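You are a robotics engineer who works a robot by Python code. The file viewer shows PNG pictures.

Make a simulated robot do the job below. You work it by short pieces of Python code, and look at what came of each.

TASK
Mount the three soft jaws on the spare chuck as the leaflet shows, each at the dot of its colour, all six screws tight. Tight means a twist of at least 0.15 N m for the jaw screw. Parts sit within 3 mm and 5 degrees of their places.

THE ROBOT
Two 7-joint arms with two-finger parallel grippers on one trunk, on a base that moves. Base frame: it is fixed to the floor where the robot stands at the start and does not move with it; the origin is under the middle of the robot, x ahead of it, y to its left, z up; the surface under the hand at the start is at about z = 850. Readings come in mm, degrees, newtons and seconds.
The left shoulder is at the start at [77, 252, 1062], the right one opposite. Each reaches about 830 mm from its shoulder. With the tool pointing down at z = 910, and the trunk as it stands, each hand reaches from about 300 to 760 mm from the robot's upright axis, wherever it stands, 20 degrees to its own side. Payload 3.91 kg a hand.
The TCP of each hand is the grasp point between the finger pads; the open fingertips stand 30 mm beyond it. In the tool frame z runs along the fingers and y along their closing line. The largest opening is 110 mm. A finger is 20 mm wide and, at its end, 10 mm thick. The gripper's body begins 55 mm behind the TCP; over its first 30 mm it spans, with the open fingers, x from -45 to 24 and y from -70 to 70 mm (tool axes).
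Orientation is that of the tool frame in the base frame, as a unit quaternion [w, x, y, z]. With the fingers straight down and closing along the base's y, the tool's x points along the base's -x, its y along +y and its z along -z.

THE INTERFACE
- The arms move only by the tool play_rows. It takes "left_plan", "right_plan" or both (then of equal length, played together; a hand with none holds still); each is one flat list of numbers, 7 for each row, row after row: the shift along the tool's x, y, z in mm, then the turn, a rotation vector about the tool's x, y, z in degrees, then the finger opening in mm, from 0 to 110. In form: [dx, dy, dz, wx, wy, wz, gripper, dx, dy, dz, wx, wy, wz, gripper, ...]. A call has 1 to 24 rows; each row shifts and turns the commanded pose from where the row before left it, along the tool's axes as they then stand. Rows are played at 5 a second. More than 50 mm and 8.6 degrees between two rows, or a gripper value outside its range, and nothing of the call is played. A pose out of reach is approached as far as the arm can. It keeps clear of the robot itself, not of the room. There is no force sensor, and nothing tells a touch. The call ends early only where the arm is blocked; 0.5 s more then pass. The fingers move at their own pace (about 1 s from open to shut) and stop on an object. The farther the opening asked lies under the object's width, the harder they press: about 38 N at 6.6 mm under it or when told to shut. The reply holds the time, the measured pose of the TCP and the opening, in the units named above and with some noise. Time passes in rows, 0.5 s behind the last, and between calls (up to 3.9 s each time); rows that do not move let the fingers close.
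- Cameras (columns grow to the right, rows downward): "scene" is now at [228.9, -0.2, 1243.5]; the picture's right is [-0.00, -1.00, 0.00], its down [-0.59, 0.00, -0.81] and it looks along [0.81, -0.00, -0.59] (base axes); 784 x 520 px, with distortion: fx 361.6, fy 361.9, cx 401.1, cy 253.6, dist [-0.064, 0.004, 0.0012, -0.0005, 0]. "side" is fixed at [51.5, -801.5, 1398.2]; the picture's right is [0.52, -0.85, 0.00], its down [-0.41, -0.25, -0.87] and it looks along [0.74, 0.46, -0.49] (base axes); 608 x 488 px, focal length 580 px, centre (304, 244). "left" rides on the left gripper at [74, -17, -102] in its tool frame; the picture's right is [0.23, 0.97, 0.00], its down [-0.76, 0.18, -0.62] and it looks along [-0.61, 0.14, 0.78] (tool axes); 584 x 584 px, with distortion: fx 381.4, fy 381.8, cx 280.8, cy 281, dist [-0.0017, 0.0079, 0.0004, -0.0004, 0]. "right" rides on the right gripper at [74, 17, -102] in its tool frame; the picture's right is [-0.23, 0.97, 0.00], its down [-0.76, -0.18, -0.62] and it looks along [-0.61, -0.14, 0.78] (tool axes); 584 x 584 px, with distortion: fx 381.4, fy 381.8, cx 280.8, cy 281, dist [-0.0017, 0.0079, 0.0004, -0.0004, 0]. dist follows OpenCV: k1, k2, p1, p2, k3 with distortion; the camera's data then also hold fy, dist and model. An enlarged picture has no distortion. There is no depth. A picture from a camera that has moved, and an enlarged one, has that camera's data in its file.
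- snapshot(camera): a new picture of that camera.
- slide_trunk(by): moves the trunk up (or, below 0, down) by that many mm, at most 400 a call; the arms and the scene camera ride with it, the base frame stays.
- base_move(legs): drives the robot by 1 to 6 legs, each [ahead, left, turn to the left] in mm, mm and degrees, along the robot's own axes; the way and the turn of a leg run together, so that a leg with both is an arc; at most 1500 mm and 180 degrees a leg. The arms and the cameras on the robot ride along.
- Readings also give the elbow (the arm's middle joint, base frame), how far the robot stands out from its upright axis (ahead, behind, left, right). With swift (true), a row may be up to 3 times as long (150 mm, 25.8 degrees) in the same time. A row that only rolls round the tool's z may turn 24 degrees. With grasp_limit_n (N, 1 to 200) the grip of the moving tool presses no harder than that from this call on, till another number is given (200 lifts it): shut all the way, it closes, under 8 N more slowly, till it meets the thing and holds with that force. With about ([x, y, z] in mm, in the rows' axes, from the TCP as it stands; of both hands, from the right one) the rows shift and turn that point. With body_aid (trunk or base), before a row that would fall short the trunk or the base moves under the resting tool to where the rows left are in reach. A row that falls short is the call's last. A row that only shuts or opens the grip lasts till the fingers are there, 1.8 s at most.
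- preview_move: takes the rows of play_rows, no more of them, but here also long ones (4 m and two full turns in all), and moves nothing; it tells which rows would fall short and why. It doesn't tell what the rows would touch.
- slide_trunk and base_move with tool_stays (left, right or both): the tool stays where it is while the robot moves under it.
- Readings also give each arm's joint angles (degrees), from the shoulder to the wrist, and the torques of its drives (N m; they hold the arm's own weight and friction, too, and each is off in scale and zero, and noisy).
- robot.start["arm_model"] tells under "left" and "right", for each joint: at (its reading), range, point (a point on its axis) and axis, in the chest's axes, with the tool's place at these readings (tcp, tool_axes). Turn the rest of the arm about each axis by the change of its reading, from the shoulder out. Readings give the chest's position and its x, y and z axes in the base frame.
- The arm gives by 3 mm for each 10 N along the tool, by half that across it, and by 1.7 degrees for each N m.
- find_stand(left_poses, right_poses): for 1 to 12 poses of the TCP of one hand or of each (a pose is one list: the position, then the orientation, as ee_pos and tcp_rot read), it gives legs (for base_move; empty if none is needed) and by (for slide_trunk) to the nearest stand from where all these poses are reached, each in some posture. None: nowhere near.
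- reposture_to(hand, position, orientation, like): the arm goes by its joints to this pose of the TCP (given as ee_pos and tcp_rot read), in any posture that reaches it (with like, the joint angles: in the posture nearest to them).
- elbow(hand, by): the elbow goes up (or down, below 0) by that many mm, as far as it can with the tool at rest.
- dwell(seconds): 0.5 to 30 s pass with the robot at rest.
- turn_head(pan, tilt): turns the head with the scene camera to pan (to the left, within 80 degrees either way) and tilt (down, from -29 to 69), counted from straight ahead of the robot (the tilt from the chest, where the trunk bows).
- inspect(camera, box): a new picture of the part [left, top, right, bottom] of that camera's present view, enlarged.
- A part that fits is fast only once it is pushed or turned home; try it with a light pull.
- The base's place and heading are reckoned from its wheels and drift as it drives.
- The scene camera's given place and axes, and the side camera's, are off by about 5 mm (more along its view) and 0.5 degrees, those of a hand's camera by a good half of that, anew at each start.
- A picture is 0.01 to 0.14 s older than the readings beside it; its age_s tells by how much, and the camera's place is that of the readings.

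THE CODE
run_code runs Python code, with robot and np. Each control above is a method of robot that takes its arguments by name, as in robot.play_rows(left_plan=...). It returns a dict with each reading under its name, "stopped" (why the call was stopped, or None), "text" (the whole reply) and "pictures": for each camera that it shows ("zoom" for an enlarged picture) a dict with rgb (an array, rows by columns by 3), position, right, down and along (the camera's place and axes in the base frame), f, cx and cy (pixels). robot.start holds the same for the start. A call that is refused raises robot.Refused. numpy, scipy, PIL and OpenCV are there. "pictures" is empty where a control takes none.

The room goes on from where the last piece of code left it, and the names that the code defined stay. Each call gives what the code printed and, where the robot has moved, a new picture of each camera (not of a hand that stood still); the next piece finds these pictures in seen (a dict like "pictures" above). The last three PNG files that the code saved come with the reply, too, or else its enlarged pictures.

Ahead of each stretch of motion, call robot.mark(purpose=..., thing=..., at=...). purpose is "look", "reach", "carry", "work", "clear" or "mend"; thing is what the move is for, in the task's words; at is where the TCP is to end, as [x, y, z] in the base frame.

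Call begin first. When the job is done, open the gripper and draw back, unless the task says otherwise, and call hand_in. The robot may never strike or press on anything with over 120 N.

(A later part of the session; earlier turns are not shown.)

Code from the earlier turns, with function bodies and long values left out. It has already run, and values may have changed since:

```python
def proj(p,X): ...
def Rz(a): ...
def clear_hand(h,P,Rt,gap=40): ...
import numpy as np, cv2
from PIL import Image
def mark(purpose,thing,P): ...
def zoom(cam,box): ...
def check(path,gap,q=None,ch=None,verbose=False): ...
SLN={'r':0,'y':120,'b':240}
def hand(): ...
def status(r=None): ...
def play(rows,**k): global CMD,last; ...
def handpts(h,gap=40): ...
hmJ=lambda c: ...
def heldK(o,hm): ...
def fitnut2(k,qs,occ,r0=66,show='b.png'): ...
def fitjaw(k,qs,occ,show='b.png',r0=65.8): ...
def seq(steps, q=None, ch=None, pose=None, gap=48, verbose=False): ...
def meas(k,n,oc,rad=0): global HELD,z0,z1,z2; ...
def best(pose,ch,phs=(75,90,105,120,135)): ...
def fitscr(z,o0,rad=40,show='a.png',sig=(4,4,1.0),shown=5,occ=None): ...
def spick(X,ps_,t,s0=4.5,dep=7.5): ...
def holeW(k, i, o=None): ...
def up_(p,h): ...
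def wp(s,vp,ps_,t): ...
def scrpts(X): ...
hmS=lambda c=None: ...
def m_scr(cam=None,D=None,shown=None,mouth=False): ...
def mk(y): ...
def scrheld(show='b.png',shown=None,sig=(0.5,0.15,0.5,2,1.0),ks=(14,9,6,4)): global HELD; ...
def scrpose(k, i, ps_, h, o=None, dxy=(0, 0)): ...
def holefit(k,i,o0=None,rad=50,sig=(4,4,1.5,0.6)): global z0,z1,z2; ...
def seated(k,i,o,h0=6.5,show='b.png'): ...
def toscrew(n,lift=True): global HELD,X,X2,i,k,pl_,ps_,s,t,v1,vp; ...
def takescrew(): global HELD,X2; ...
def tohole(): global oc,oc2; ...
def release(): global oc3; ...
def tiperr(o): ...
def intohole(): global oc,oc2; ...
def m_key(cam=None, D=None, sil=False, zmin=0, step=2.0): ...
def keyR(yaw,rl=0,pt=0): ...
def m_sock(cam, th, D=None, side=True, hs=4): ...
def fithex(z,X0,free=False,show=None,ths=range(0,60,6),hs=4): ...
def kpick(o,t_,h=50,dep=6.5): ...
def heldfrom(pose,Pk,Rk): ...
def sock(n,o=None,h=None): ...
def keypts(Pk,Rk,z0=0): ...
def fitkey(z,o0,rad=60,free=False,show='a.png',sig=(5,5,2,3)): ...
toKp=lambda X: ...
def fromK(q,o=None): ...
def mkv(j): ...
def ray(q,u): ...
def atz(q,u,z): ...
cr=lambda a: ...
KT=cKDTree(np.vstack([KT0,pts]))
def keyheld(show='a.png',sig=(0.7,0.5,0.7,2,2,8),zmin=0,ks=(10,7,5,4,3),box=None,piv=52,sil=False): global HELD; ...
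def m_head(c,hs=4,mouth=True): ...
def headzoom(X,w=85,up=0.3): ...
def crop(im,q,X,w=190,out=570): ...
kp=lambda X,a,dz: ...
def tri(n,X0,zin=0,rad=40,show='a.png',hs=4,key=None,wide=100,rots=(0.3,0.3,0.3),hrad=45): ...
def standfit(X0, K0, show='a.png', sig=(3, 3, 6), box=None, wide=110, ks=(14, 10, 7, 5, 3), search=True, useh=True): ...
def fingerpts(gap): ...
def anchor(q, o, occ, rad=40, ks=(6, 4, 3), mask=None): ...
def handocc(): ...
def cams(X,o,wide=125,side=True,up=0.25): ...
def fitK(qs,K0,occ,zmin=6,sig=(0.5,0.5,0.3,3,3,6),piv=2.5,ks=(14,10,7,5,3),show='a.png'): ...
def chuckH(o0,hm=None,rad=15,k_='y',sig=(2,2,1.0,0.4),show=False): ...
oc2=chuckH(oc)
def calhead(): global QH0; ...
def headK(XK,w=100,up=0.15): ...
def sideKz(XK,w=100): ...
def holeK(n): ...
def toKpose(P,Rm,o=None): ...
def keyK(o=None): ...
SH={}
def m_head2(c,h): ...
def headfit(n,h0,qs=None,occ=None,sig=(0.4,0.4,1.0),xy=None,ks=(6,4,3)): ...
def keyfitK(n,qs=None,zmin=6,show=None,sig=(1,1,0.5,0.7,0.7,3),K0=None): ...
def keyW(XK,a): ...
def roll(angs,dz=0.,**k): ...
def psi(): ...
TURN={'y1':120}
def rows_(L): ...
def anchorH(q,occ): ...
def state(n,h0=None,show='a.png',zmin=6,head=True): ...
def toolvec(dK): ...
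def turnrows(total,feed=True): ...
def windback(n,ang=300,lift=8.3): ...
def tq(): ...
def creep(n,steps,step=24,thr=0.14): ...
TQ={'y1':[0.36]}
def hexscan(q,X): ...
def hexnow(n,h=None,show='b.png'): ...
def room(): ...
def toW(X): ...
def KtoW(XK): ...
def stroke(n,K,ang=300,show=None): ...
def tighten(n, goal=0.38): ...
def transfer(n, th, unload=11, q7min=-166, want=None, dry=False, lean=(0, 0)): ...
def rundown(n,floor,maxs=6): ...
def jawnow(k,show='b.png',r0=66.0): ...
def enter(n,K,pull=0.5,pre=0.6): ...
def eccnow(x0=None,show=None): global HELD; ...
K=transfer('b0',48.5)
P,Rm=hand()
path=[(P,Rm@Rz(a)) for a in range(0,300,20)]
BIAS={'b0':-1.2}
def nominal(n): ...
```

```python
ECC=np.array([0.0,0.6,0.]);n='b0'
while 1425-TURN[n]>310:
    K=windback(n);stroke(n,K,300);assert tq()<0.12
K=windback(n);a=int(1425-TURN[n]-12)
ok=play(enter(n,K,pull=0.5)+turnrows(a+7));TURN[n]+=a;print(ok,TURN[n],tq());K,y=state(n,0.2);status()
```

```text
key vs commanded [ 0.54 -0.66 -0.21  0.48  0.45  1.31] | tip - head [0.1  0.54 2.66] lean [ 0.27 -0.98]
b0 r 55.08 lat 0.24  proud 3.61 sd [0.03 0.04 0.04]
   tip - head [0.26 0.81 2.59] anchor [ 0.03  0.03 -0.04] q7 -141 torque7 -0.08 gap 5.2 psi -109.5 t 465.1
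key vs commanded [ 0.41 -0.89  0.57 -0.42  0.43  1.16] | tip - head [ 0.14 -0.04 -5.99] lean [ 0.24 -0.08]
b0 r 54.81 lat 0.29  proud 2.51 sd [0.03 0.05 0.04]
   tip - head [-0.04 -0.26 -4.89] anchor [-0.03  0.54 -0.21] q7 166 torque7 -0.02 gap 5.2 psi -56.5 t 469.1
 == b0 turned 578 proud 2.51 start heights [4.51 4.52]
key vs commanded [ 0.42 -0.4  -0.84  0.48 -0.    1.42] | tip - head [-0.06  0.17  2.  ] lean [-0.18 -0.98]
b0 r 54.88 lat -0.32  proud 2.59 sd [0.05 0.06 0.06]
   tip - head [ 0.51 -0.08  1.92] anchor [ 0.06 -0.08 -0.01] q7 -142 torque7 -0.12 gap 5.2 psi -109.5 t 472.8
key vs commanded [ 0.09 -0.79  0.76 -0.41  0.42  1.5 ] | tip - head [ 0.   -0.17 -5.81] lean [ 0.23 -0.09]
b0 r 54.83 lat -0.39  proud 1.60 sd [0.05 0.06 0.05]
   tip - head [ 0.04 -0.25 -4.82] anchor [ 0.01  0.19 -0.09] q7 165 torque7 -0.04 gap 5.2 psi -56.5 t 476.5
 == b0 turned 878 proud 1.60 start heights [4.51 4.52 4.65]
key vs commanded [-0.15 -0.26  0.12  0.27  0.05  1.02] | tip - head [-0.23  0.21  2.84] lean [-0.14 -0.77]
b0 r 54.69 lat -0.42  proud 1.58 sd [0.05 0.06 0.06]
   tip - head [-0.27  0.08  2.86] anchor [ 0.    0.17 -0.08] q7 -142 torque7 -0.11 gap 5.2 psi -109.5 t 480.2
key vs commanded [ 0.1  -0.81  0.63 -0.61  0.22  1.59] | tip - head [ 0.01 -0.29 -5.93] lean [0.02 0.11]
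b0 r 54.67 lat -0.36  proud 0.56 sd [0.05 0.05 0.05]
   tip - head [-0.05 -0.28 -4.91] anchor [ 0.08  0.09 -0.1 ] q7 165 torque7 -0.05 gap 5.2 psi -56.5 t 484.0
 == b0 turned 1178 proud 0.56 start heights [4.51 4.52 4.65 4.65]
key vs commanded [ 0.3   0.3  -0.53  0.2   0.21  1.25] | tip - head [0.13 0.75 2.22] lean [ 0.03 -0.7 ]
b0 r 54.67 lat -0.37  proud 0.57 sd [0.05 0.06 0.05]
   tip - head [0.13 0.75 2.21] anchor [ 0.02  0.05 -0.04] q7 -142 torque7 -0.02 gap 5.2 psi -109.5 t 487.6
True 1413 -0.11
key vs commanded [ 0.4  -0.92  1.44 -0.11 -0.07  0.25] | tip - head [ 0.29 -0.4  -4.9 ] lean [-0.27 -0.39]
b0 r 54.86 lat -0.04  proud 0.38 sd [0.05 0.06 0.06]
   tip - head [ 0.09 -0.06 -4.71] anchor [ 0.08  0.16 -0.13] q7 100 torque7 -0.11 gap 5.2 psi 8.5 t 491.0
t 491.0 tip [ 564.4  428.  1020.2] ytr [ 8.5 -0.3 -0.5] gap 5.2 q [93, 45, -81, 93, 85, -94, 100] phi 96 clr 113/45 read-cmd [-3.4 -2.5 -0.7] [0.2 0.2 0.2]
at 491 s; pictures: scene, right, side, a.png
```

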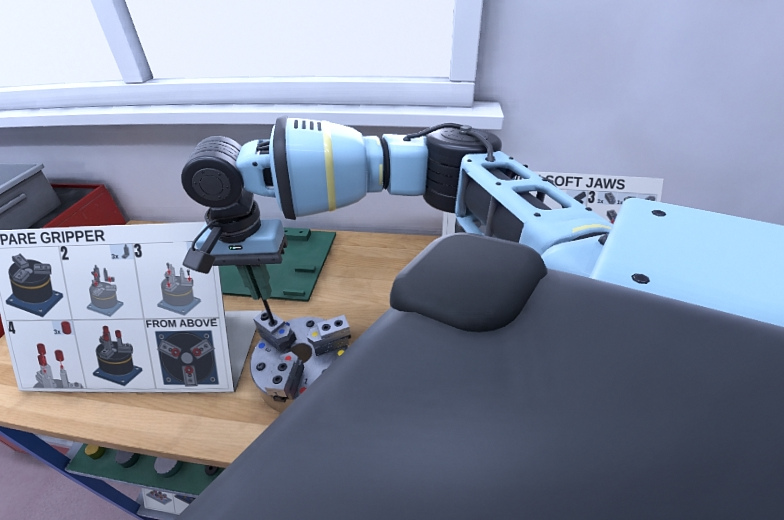

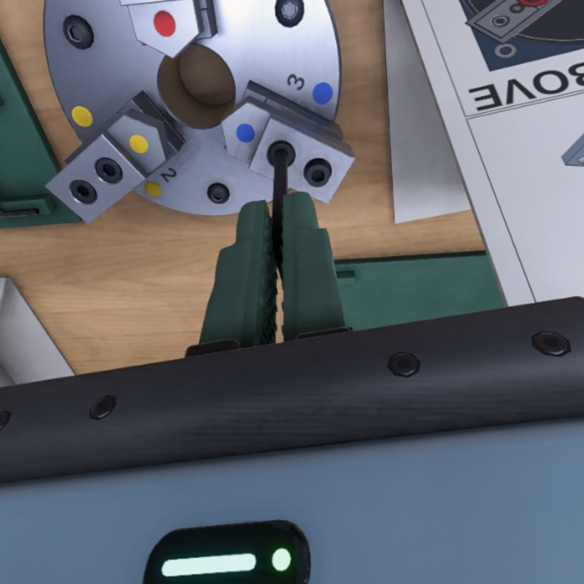

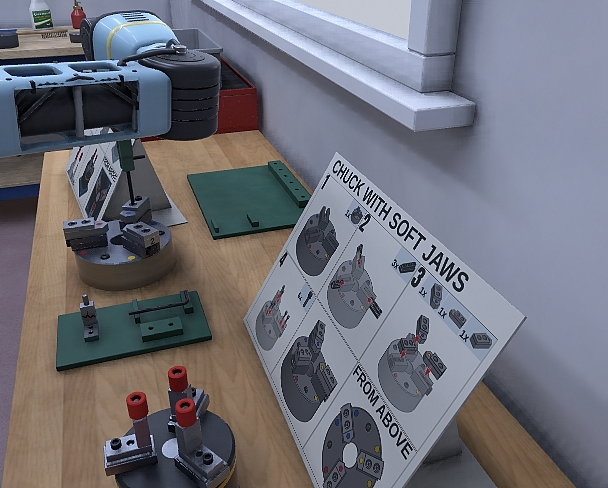

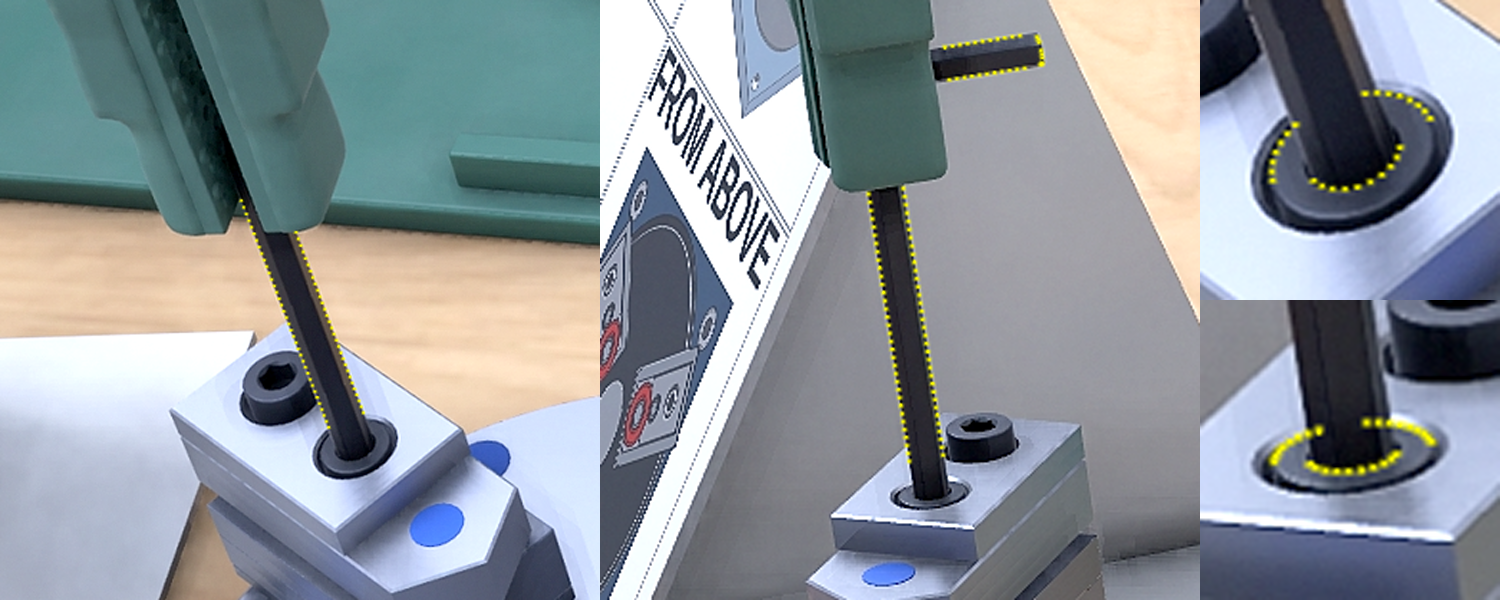

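```python
hit=creep('b0',3,step=23,thr=0.1);print(hit, hit and tighten('b0',0.42));K,y=state('b0',0.2);status()
th=hexnow('b1',h=5.1);print(SH['b1'],TQ)
path=transfer('b1',th,dry=True)
```

```text
turned 1436 torque7 0.06 gap 5.2 read-cmd turn [0.1 0.2 0.8]
  turned 1459 torque7 0.42 gap 5.4 read-cmd turn [-0.5  0.1  0.9]
True True
key vs commanded [ 0.37 -1.36  1.55 -0.79 -0.05  4.02] | tip - head [ 0.07 -0.51 -4.68] lean [-0.24  0.27]
b0 r 54.91 lat -0.11  proud 0.29 sd [0.05 0.06 0.05]
   tip - head [ 0.15 -0.5  -4.59] anchor [ 0.11  0.41 -0.26] q7 145 torque7 0.42 gap 5.4 psi -37.5 t 492.2
t 492.2 tip [ 564.4  428.  1020.1] ytr [-37.5   0.2  -0.5] gap 5.4 q [92, 44, -80, 92, 85, -96, 145] phi 97 clr 112/42 read-cmd [-2.4 -0.8 -0.5] [-0.5  0.1  0.9] 
b1 r 77.03 lat -0.32  proud 5.13 sd [0.03 0.05 0.04]
b1 hex corner at 44.2 (head cam, contrast 0.29), 44.9 (side cam, 0.15)
[-38.79 -66.55  26.93] {'y1': [0.36], 'y0': [0.45], 'r0': [0.43, 0.46, 0.32], 'r1': [0.44], 'b0': [0.42]}
[ 564.  428. 1024.] [ 92  44 -79  93  85 -96 137] phi 97 [  19.  116.   44. 1098.   79.   -0.]
[ 564.  428. 1032.] [ 93  44 -79  93  85 -96 135] phi 97 [  19.  123.   46. 1106.   80.   -0.]
[ 567.  433. 1035.] [ 93  44 -79  91  86 -97 125] phi 97 [  18.  122.   39. 1109.   75.   -0.]
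[ 572.  443. 1035.] [ 94  42 -80  88  85 -96 115] phi 97 [  19.  116.   29. 1109.   65.   -0.]
[ 575.  448. 1035.] [ 94  41 -80  86  85 -96 106] phi 97 [  19.  113.   30. 1109.   60.   -0.]
[ 575.  448. 1035.] [ 94  41 -80  86  86 -96  84] phi 97 [  19.  113.   37. 1110.   60.   -0.]
[ 575.  448. 1035.] [ 95  41 -81  86  86 -96  61] phi 96 [  19.  113.   38. 1110.   60.   -0.]
[ 575.  448. 1035.] [ 95  41 -81  86  86 -95  39] phi 96 [  20.  113.   37. 1110.   60.   -0.]
[ 575.  448. 1035.] [ 95  41 -82  86  86 -95  16] phi 96 [  20.  113.   39. 1110.   60.   -0.]
[ 575.  448. 1035.] [ 95  41 -82  86  87 -95  -6] phi 95 [  20.  113.   25. 1110.   60.   -0.]
[ 575.  448. 1035.] [ 96  41 -82  86  87 -95 -29] phi 95 [  20.  113.   26. 1109.   60.   -0.]
[ 575.  448. 1035.] [ 96  41 -83  86  87 -95 -52] phi 95 [  20.  113.   24. 1109.   60.   -0.]
[ 575.  448. 1035.] [ 96  41 -83  86  87 -95 -74] phi 95 [  20.  113.   30. 1109.   60.   -0.]
[ 575.  448. 1035.] [ 96  42 -83  86  87 -94 -97] phi 94 [  21.  113.   47. 1110.   60.   -0.]
[ 575.  448. 1035.] [  97   42  -84   86   87  -94 -119] phi 94 [  21.  113.   43. 1110.   60.   -0.]
[ 575.  448. 1034.] [  96   42  -84   86   87  -94 -119] phi 94 [  21.  112.   43. 1109.   60.   -0.]
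plan: rows 16 margin 18 arm 111 hand 24 lowest 1098 tip 59 err -0.0 q end [96, 42, -84, 86, 87, -94, -119] phi 94
[[ -0.   -0.   -3.8   0.    0.   -8.5   0. ]
 [ -0.   -0.1  -8.    0.    0.   -2.5   0. ]
 [ -0.2   5.9  -3.1   0.    0.   -8.5   0. ]
 [ -1.9  10.8  -0.1   0.    0.   -8.5   0. ]
 [ -1.9   5.6  -0.1   0.    0.   -8.5   0. ]
 [  0.    0.    0.    0.    0.  -22.5   0. ]
 [  0.    0.    0.    0.    0.  -22.5   0. ]
 [  0.    0.    0.   -0.    0.  -22.5   0. ]
 [  0.    0.    0.   -0.    0.  -22.5   0. ]
 [  0.    0.    0.   -0.    0.  -22.5   0. ]
 [  0.    0.    0.   -0.    0.  -22.5   0. ]
 [  0.    0.    0.   -0.   -0.  -22.5   0. ]
 [  0.    0.    0.   -0.   -0.  -22.5   0. ]
 [  0.    0.    0.   -0.   -0.  -22.5   0. ]
 [  0.    0.    0.   -0.   -0.  -22.5   0. ]
 [  0.   -0.    0.9   0.    0.    0.    0. ]]
at 492 s; pictures: scene, right, side, a.png, b.png
```

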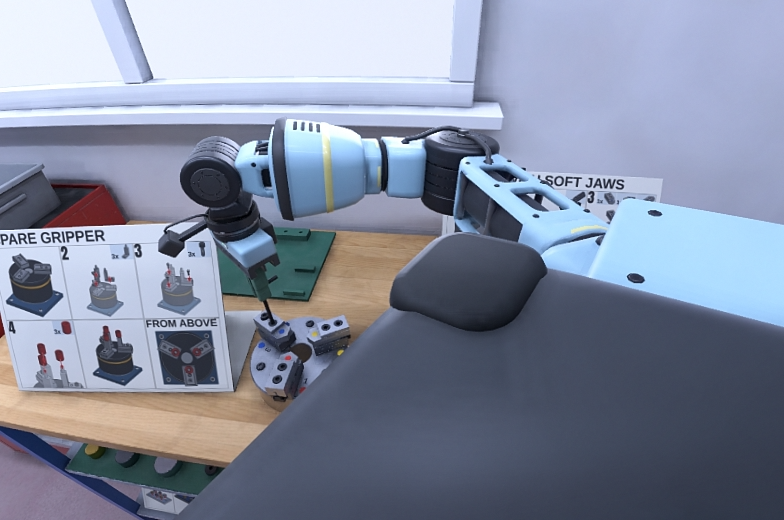

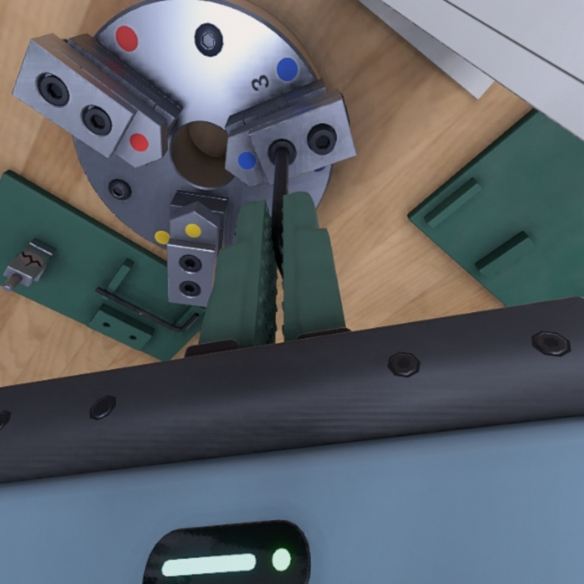

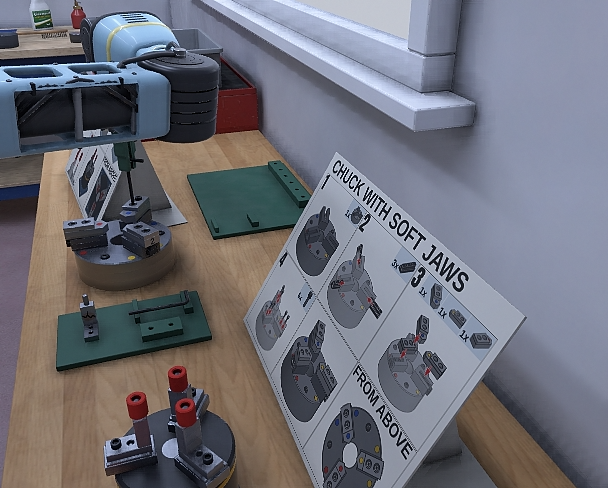

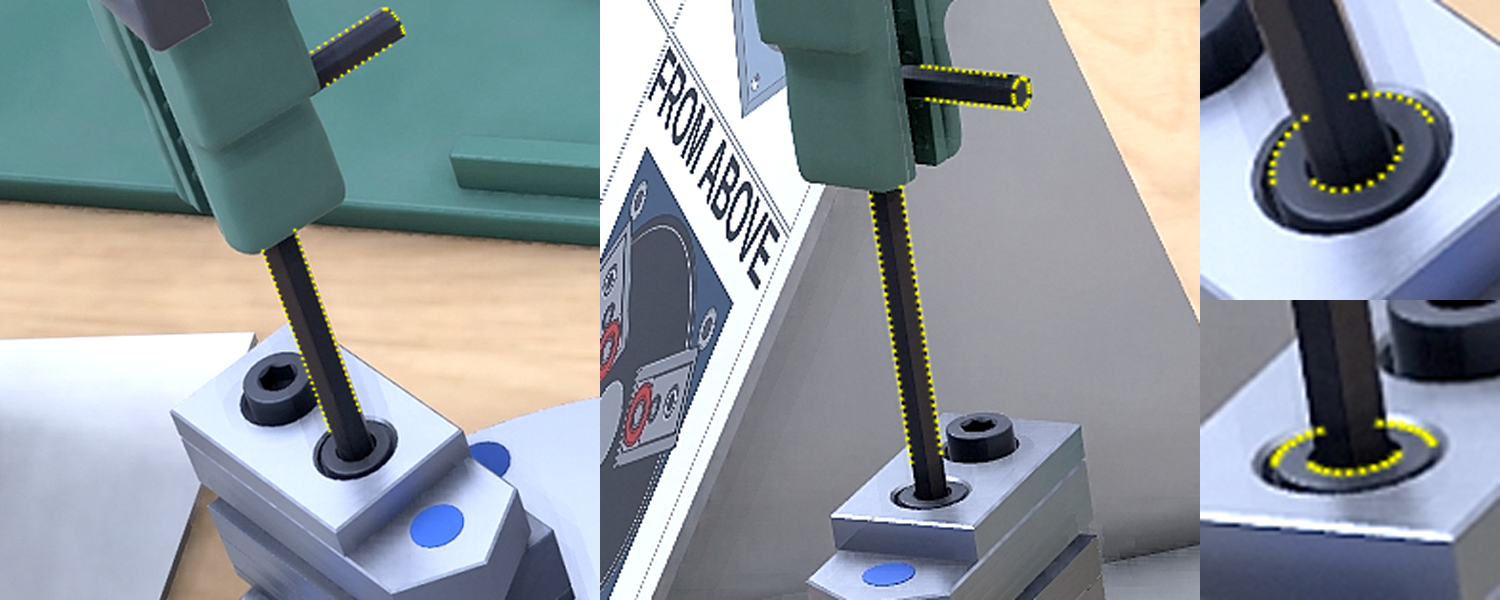

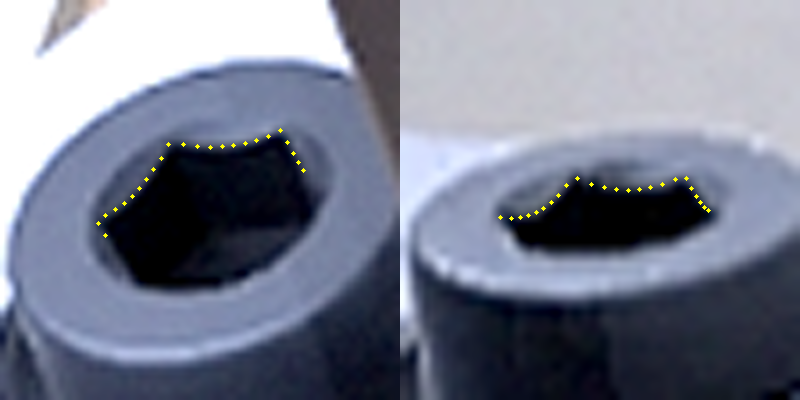

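```python
P,Rm=path[-1]
for dz in (0,-9,-14):
    print(dz,[int(clear_hand('right',P+[0,0,dz],Rm@Rz(a),6)[0]) for a in range(0,300,15)])
D=KT.data;near=D[(np.linalg.norm(D[:,:2]-P[:2],axis=1)<200)&(D[:,2]>1000)];print(len(near),near[:,2].max(),near[np.argsort(np.linalg.norm(near-P-[0,0,60],axis=1))[:5]],P)
```

```text
0 [42, 50, 41, 29, 22, 26, 25, 22, 30, 38, 35, 38, 37, 35, 40, 29, 22, 26, 25, 22]
-9 [33, 42, 37, 24, 19, 23, 22, 19, 29, 34, 32, 35, 33, 32, 37, 24, 19, 23, 22, 19]
-14 [28, 39, 34, 22, 17, 21, 20, 18, 28, 32, 30, 33, 31, 30, 34, 22, 17, 21, 20, 18]
1238 1113.7569366502867 [[ 616.81  512.9  1092.53]
 [ 618.77  513.2  1095.97]
 [ 614.85  512.59 1089.1 ]
 [ 620.73  513.51 1099.41]
 [ 612.88  512.29 1085.66]] [ 575.17  448.31 1064.09]
at 492 s; pictures: none, as the robot has not moved
```

```python
P,Rm=hand()
XK=lambda X:(X-oc2[:3])@Rz(oc2[3])
HP=XK(handpts('right',6)@Rm.T+P)+state.off;LP=XK(near)
q=headK(XK(np.array([590,470,1110.])),170,0.0);im=q['rgb'].copy()
for X,c in ((HP,(255,255,0)),(LP,(255,0,0))):
    for u in proj(q,X).reshape(-1,2): cv2.circle(im,(int(u[0]),int(u[1])),1,c,-1)
Image.fromarray(np.hstack([q['rgb'],im])).save('a.png')
```

```text
at 492 s; pictures: a.png
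```

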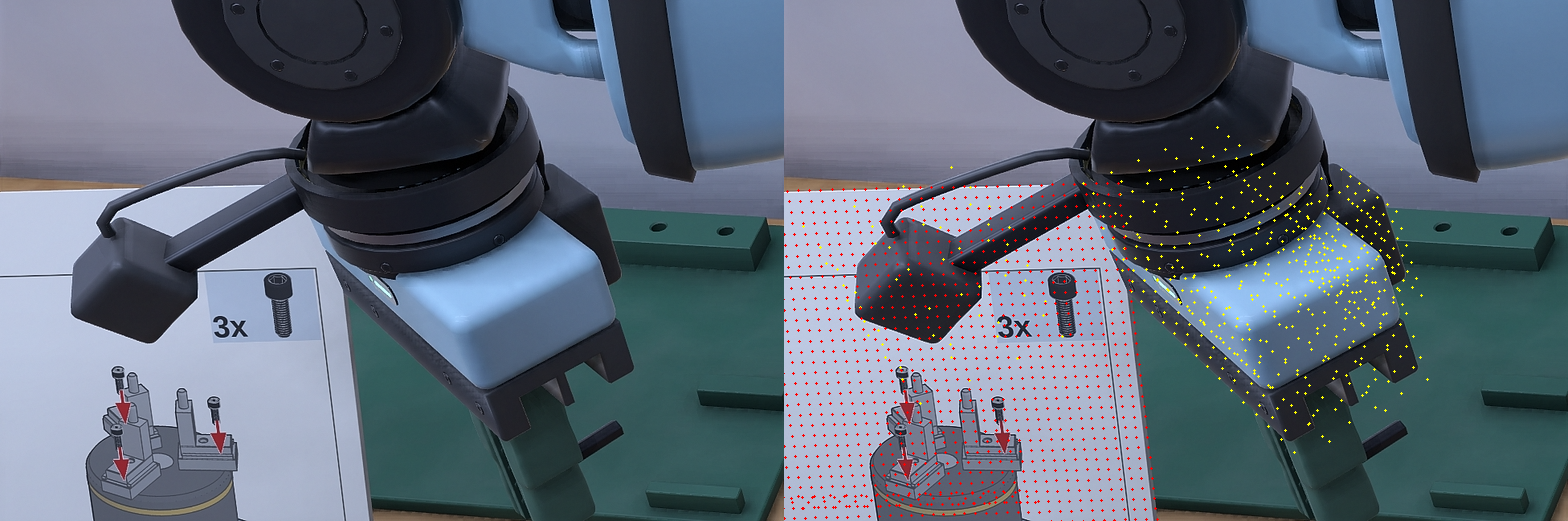

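```python
def leafref():
    z=zoom('scene',[0,290,150,389]);return cv2.cvtColor(z['rgb'],cv2.COLOR_RGB2GRAY).astype(np.float32)
LREF=leafref()
def leafmoved(): s,_=cv2.phaseCorrelate(LREF,leafref());return np.round(s,2)
K=transfer('b1',th);print('leaflet shift px',leafmoved())
```

```text
plan: rows 16 margin 18 arm 111 hand 24 lowest 1098 tip 59 err -0.0 q end [96, 42, -84, 86, 87, -94, -119] phi 94
key vs commanded [-1.57 -0.2   0.51 -0.01  1.06  0.84] | tip - head [-1.57 -0.2   3.51] lean [ 0.86 -0.48]
b1 r 76.96 lat -0.35  proud 5.17 sd [0.04 0.04 0.04]
   tip - head [-1.58 -0.28  3.47] anchor [-0.12  0.82 -0.28] q7 -119 torque7 -0.1 gap 5.3 psi -135.8 t 495.6
t 495.6 tip [ 575.1  448.  1034.1] ytr [-135.8    0.5    0.2] gap 5.3 q [95, 42, -83, 87, 86, -94, -119] phi 95 clr 111/42 read-cmd [-0.9 -0.2 -2.2] [ 0.2 -0.3  0.3] 
leaflet shift px [-0.96  0.26]
at 496 s; pictures: scene, right, side, a.png
```

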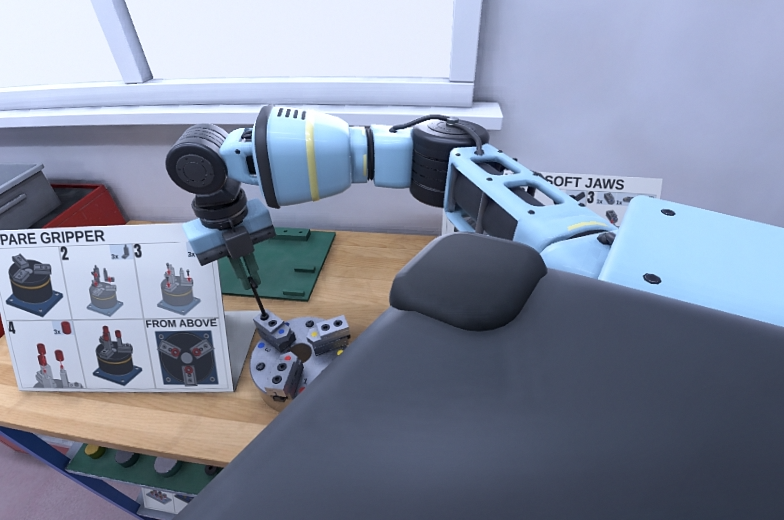

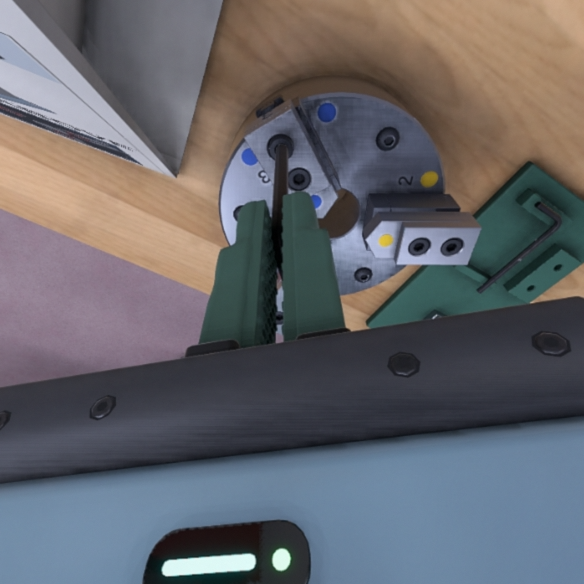

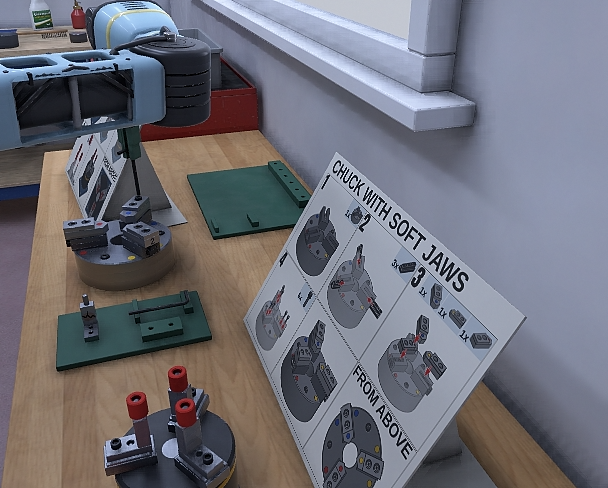

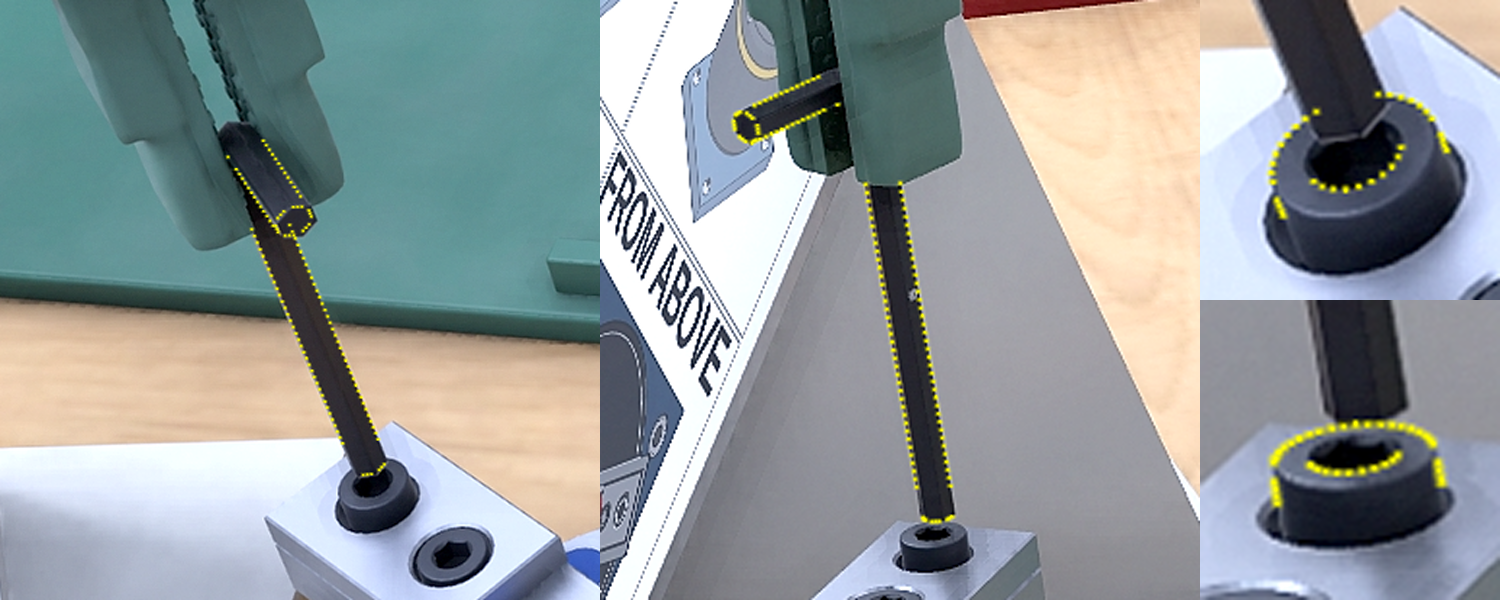

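```python
ECC=np.array([0.0,0.6,0.])
mark('work','jaw screw',hand()[0]-[0,0,9])
stroke('b1',K,room(),show='a.png');status();print('leaflet shift px',leafmoved())
```

```text
key vs commanded [ 0.2  -0.61  0.78 -0.76  0.85  1.37] | tip - head [ 0.   -0.25 -5.71] lean [0.65 0.27]
b1 r 77.09 lat -0.31  proud 4.18 sd [0.03 0.05 0.04]
   tip - head [ 0.03 -0.13 -4.73] anchor [ 0.06  0.06 -0.06] q7 166 torque7 0.01 gap 5.3 psi -59.8 t 499.2
 == b1 turned 277 proud 4.18 start heights [5.15]
t 499.2 tip [ 573.7  447.4 1024.1] ytr [-59.8   0.3  -0.4] gap 5.3 q [92, 42, -79, 88, 83, -96, 166] phi 98 clr 104/20 read-cmd [-2.2 -1.2 -0.4] [ 0.2 -0.4  0.3] 
leaflet shift px [-1.14  0.71]
at 499 s; pictures: scene, right, side, a.png
```

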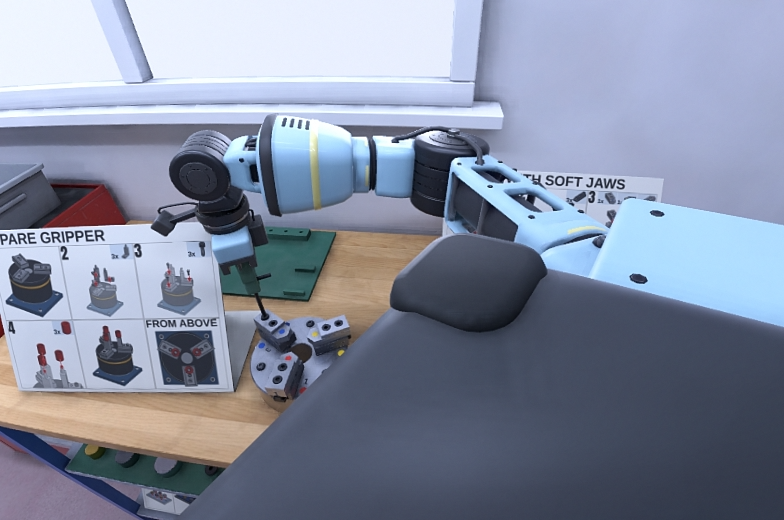

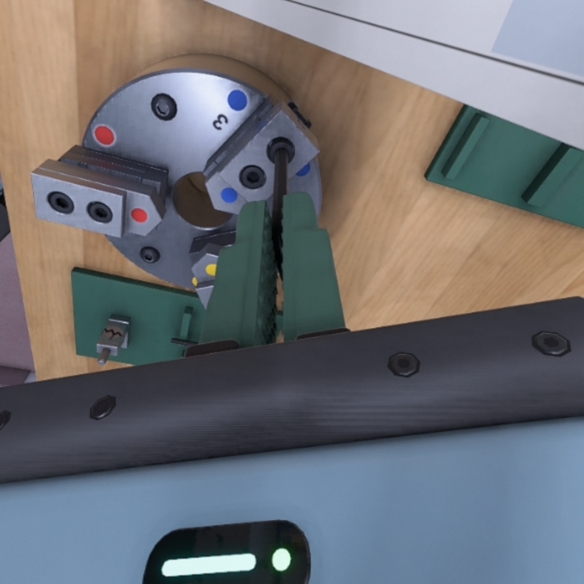

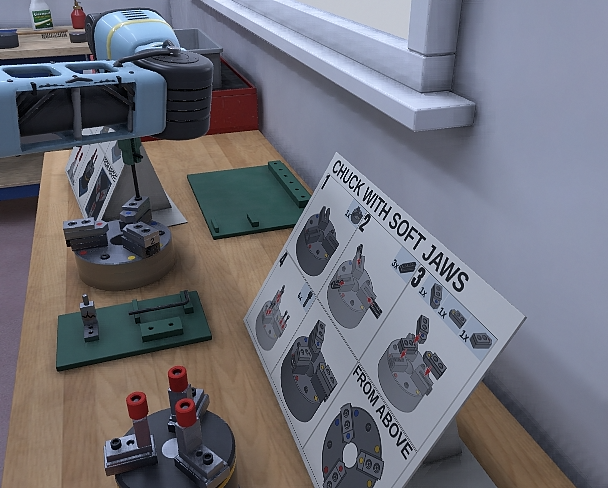

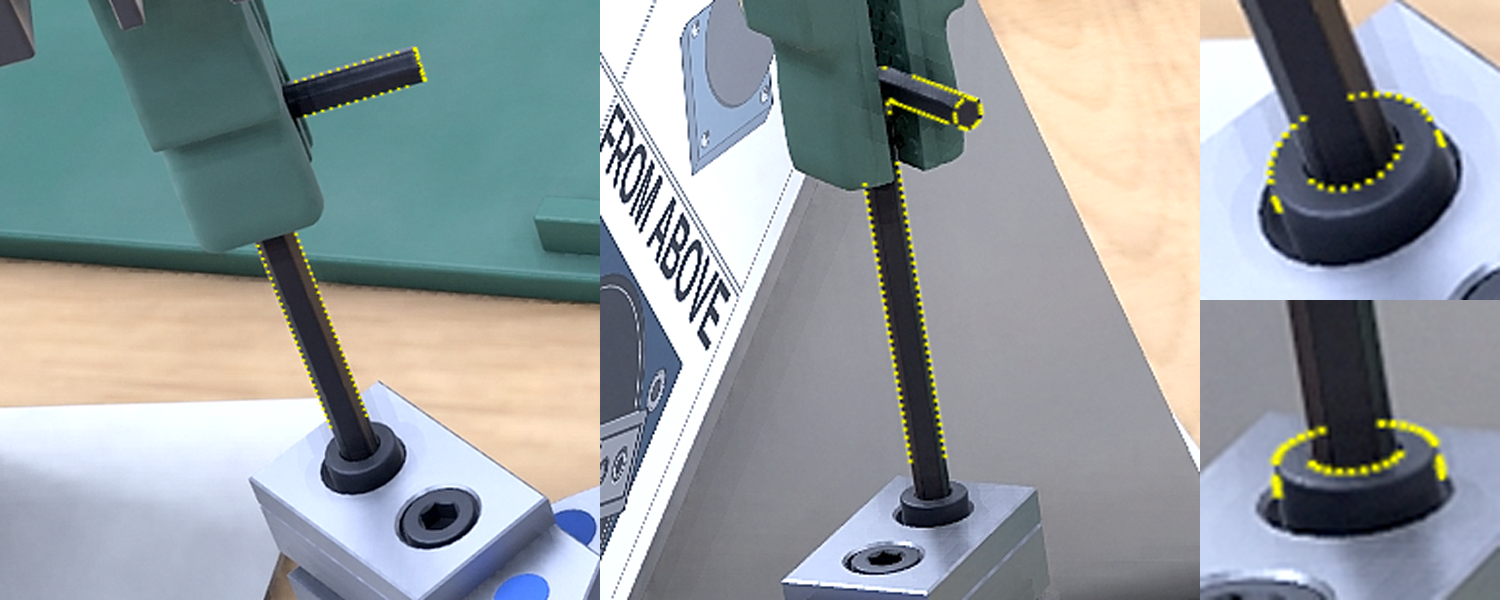

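```python
rundown('b1',0.19);print('leaflet shift px',leafmoved())
```

```text
left 1148 by height 1150
   tip - head [0.68 0.22 2.05] anchor [-0.06  0.51 -0.18] q7 -142 torque7 -0.09 gap 5.3 psi -112.8 t 502.8
   tip - head [ 0.05 -0.09 -4.51] anchor [ 0.    0.02 -0.01] q7 165 torque7 -0.1 gap 5.3 psi -59.8 t 506.7
 == b1 turned 577 proud 3.15 start heights [5.15 5.15]
 left 848 by height 851
   tip - head [0.4  0.13 3.08] anchor [ 0.02  0.27 -0.13] q7 -142 torque7 -0.11 gap 5.3 psi -112.8 t 510.5
   tip - head [-0.01 -0.14 -4.76] anchor [ 0.08  0.18 -0.13] q7 165 torque7 -0.03 gap 5.3 psi -59.8 t 514.2
 == b1 turned 877 proud 2.12 start heights [5.15 5.15 5.17]
 left 548 by height 553
   tip - head [-0.75 -0.43  3.83] anchor [-0.09  0.64 -0.22] q7 -142 torque7 -0.02 gap 5.3 psi -112.8 t 518.0
   tip - head [-0.05 -0.23 -5.04] anchor [-0.06  0.8  -0.31] q7 164 torque7 -0.02 gap 5.3 psi -59.8 t 522.0
 == b1 turned 1177 proud 1.09 start heights [5.15 5.15 5.17 5.17]
 left 248 by height 254
key vs commanded [ 0.45 -0.16 -1.78 -0.28  0.28  1.15] | tip - head [ 0.07 -0.09  1.02] lean [ 0.09 -0.22]
b1 r 77.01 lat -0.34  proud 1.13 sd [0.05 0.06 0.05]
   tip - head [ 0.09 -0.07  0.97] anchor [-0.08  0.53 -0.18] q7 -142 torque7 -0.02 gap 5.3 psi -112.8 t 525.6

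Traceback (most recent call last):
  File "code229", line 1, in <module>
    rundown('b1',0.19);print('leaflet shift px',leafmoved())
    ~~~~~~~^^^^^^^^^^^
  File "code202", line 8, in rundown
    K=windback(n)
  File "code190", line 5, in windback
    d=K[0]-SH[n];assert np.hypot(*d[:2])<2 and 1<d[2]<5;return K
                        ^^^^^^^^^^^^^^^^^^^^^^^^^^^^^^^
AssertionError
at 526 s; pictures: scene, right, side, 1538_zoom.png, 1539_zoom.png, 1540_zoom.png
```

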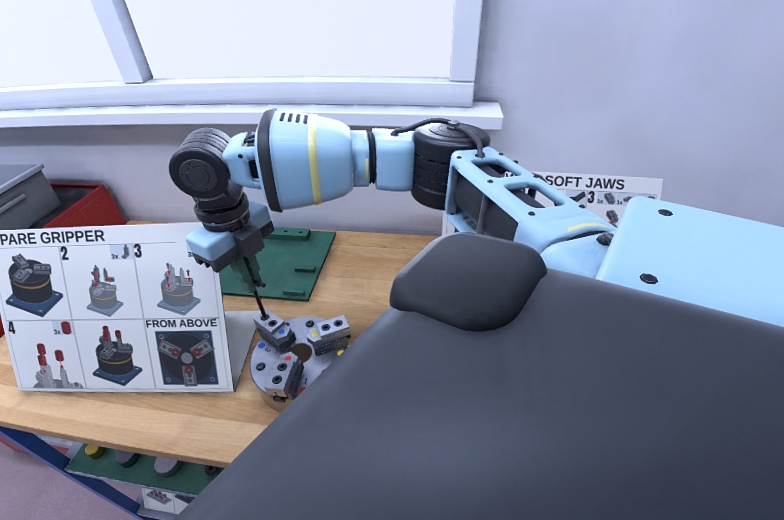

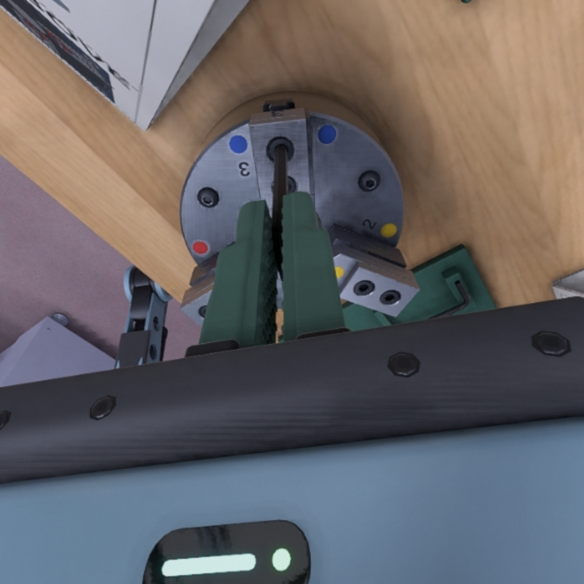

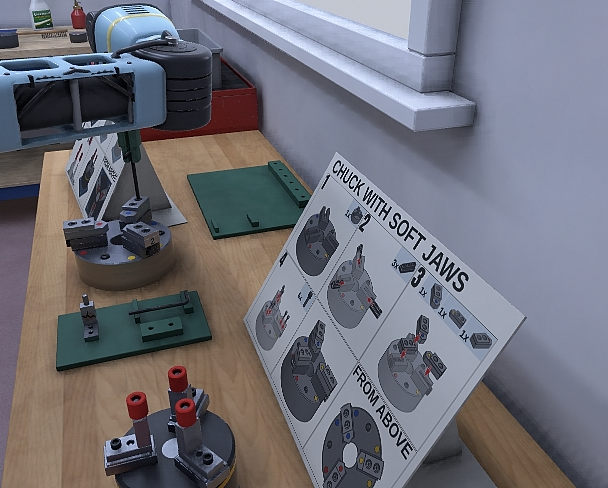

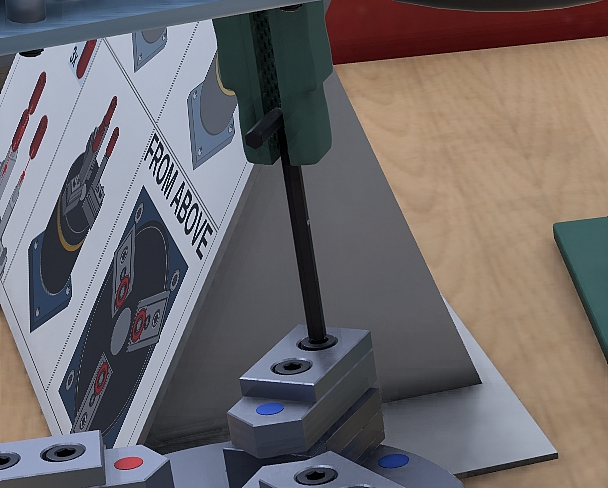

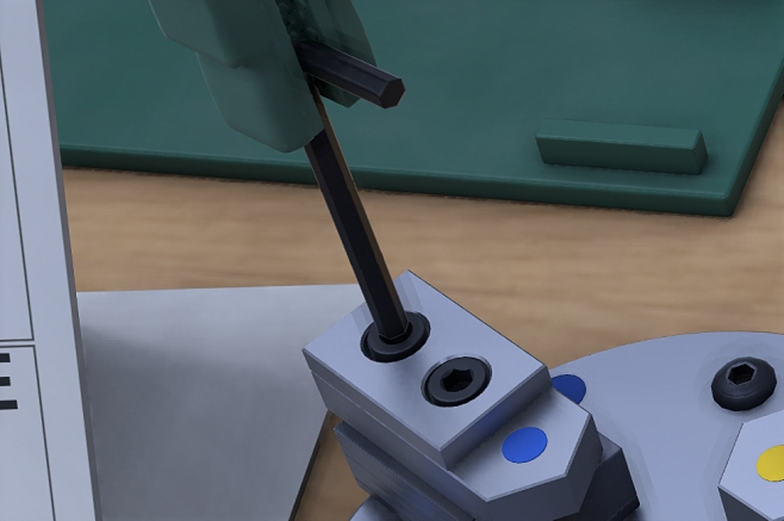

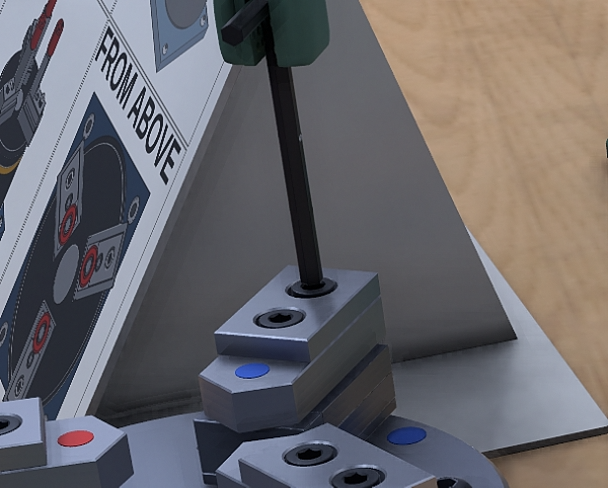

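```python
n='b1';K,y=state(n,zmin=0,show=None);a=int(1425-TURN[n]-8)
ok=play(enter(n,K,pull=0.0)+turnrows(a+7));TURN[n]+=a;print(ok,TURN[n],tq())
hit=tq()>0.1 or creep(n,3,step=22,thr=0.1);print(hit,hit and tighten(n,0.42));K,y=state(n,0.2);status();print(TQ,'leaflet shift px',leafmoved())
```

```text
key vs commanded [ 0.    0.05 -0.16 -0.2   0.26  1.23] | tip - head [ 0.09 -0.02  0.82] lean [ 0.07 -0.3 ]
b1 r 77.02 lat -0.35  proud 1.12 sd [0.05 0.06 0.05]
   tip - head [ 0.11 -0.01  0.82] anchor [-0.08  0.53 -0.18] q7 -142 torque7 -0.02 gap 5.3 psi -112.8 t 525.6
True 1417 -0.03
  turned 1439 torque7 0.08 gap 5.3 read-cmd turn [0.3 0.  0.6]
  turned 1461 torque7 0.43 gap 5.7 read-cmd turn [-0.3 -0.   1.1]
True True
key vs commanded [ 0.76 -0.25  1.19 -0.87  0.22  5.53] | tip - head [ 0.22 -0.01 -5.25] lean [0.03 0.37]
b1 r 77.04 lat -0.34  proud 0.25 sd [0.05 0.06 0.05]
   tip - head [ 0.21  0.02 -4.38] anchor [ 0.04  0.22 -0.12] q7 148 torque7 0.43 gap 5.7 psi -43.8 t 530.2
t 530.2 tip [ 575.8  446.7 1021.4] ytr [-43.8   0.2  -0.5] gap 5.7 q [89, 41, -74, 87, 81, -98, 148] phi 101 clr 99/21 read-cmd [-4.3 -2.3 -2.3] [-0.3 -0.   1.1] 
{'y1': [0.36], 'y0': [0.45], 'r0': [0.43, 0.46, 0.32], 'r1': [0.44], 'b0': [0.42], 'b1': [0.43]} leaflet shift px [-1.    0.39]
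at 530 s; pictures: scene, right, side, a.png
```

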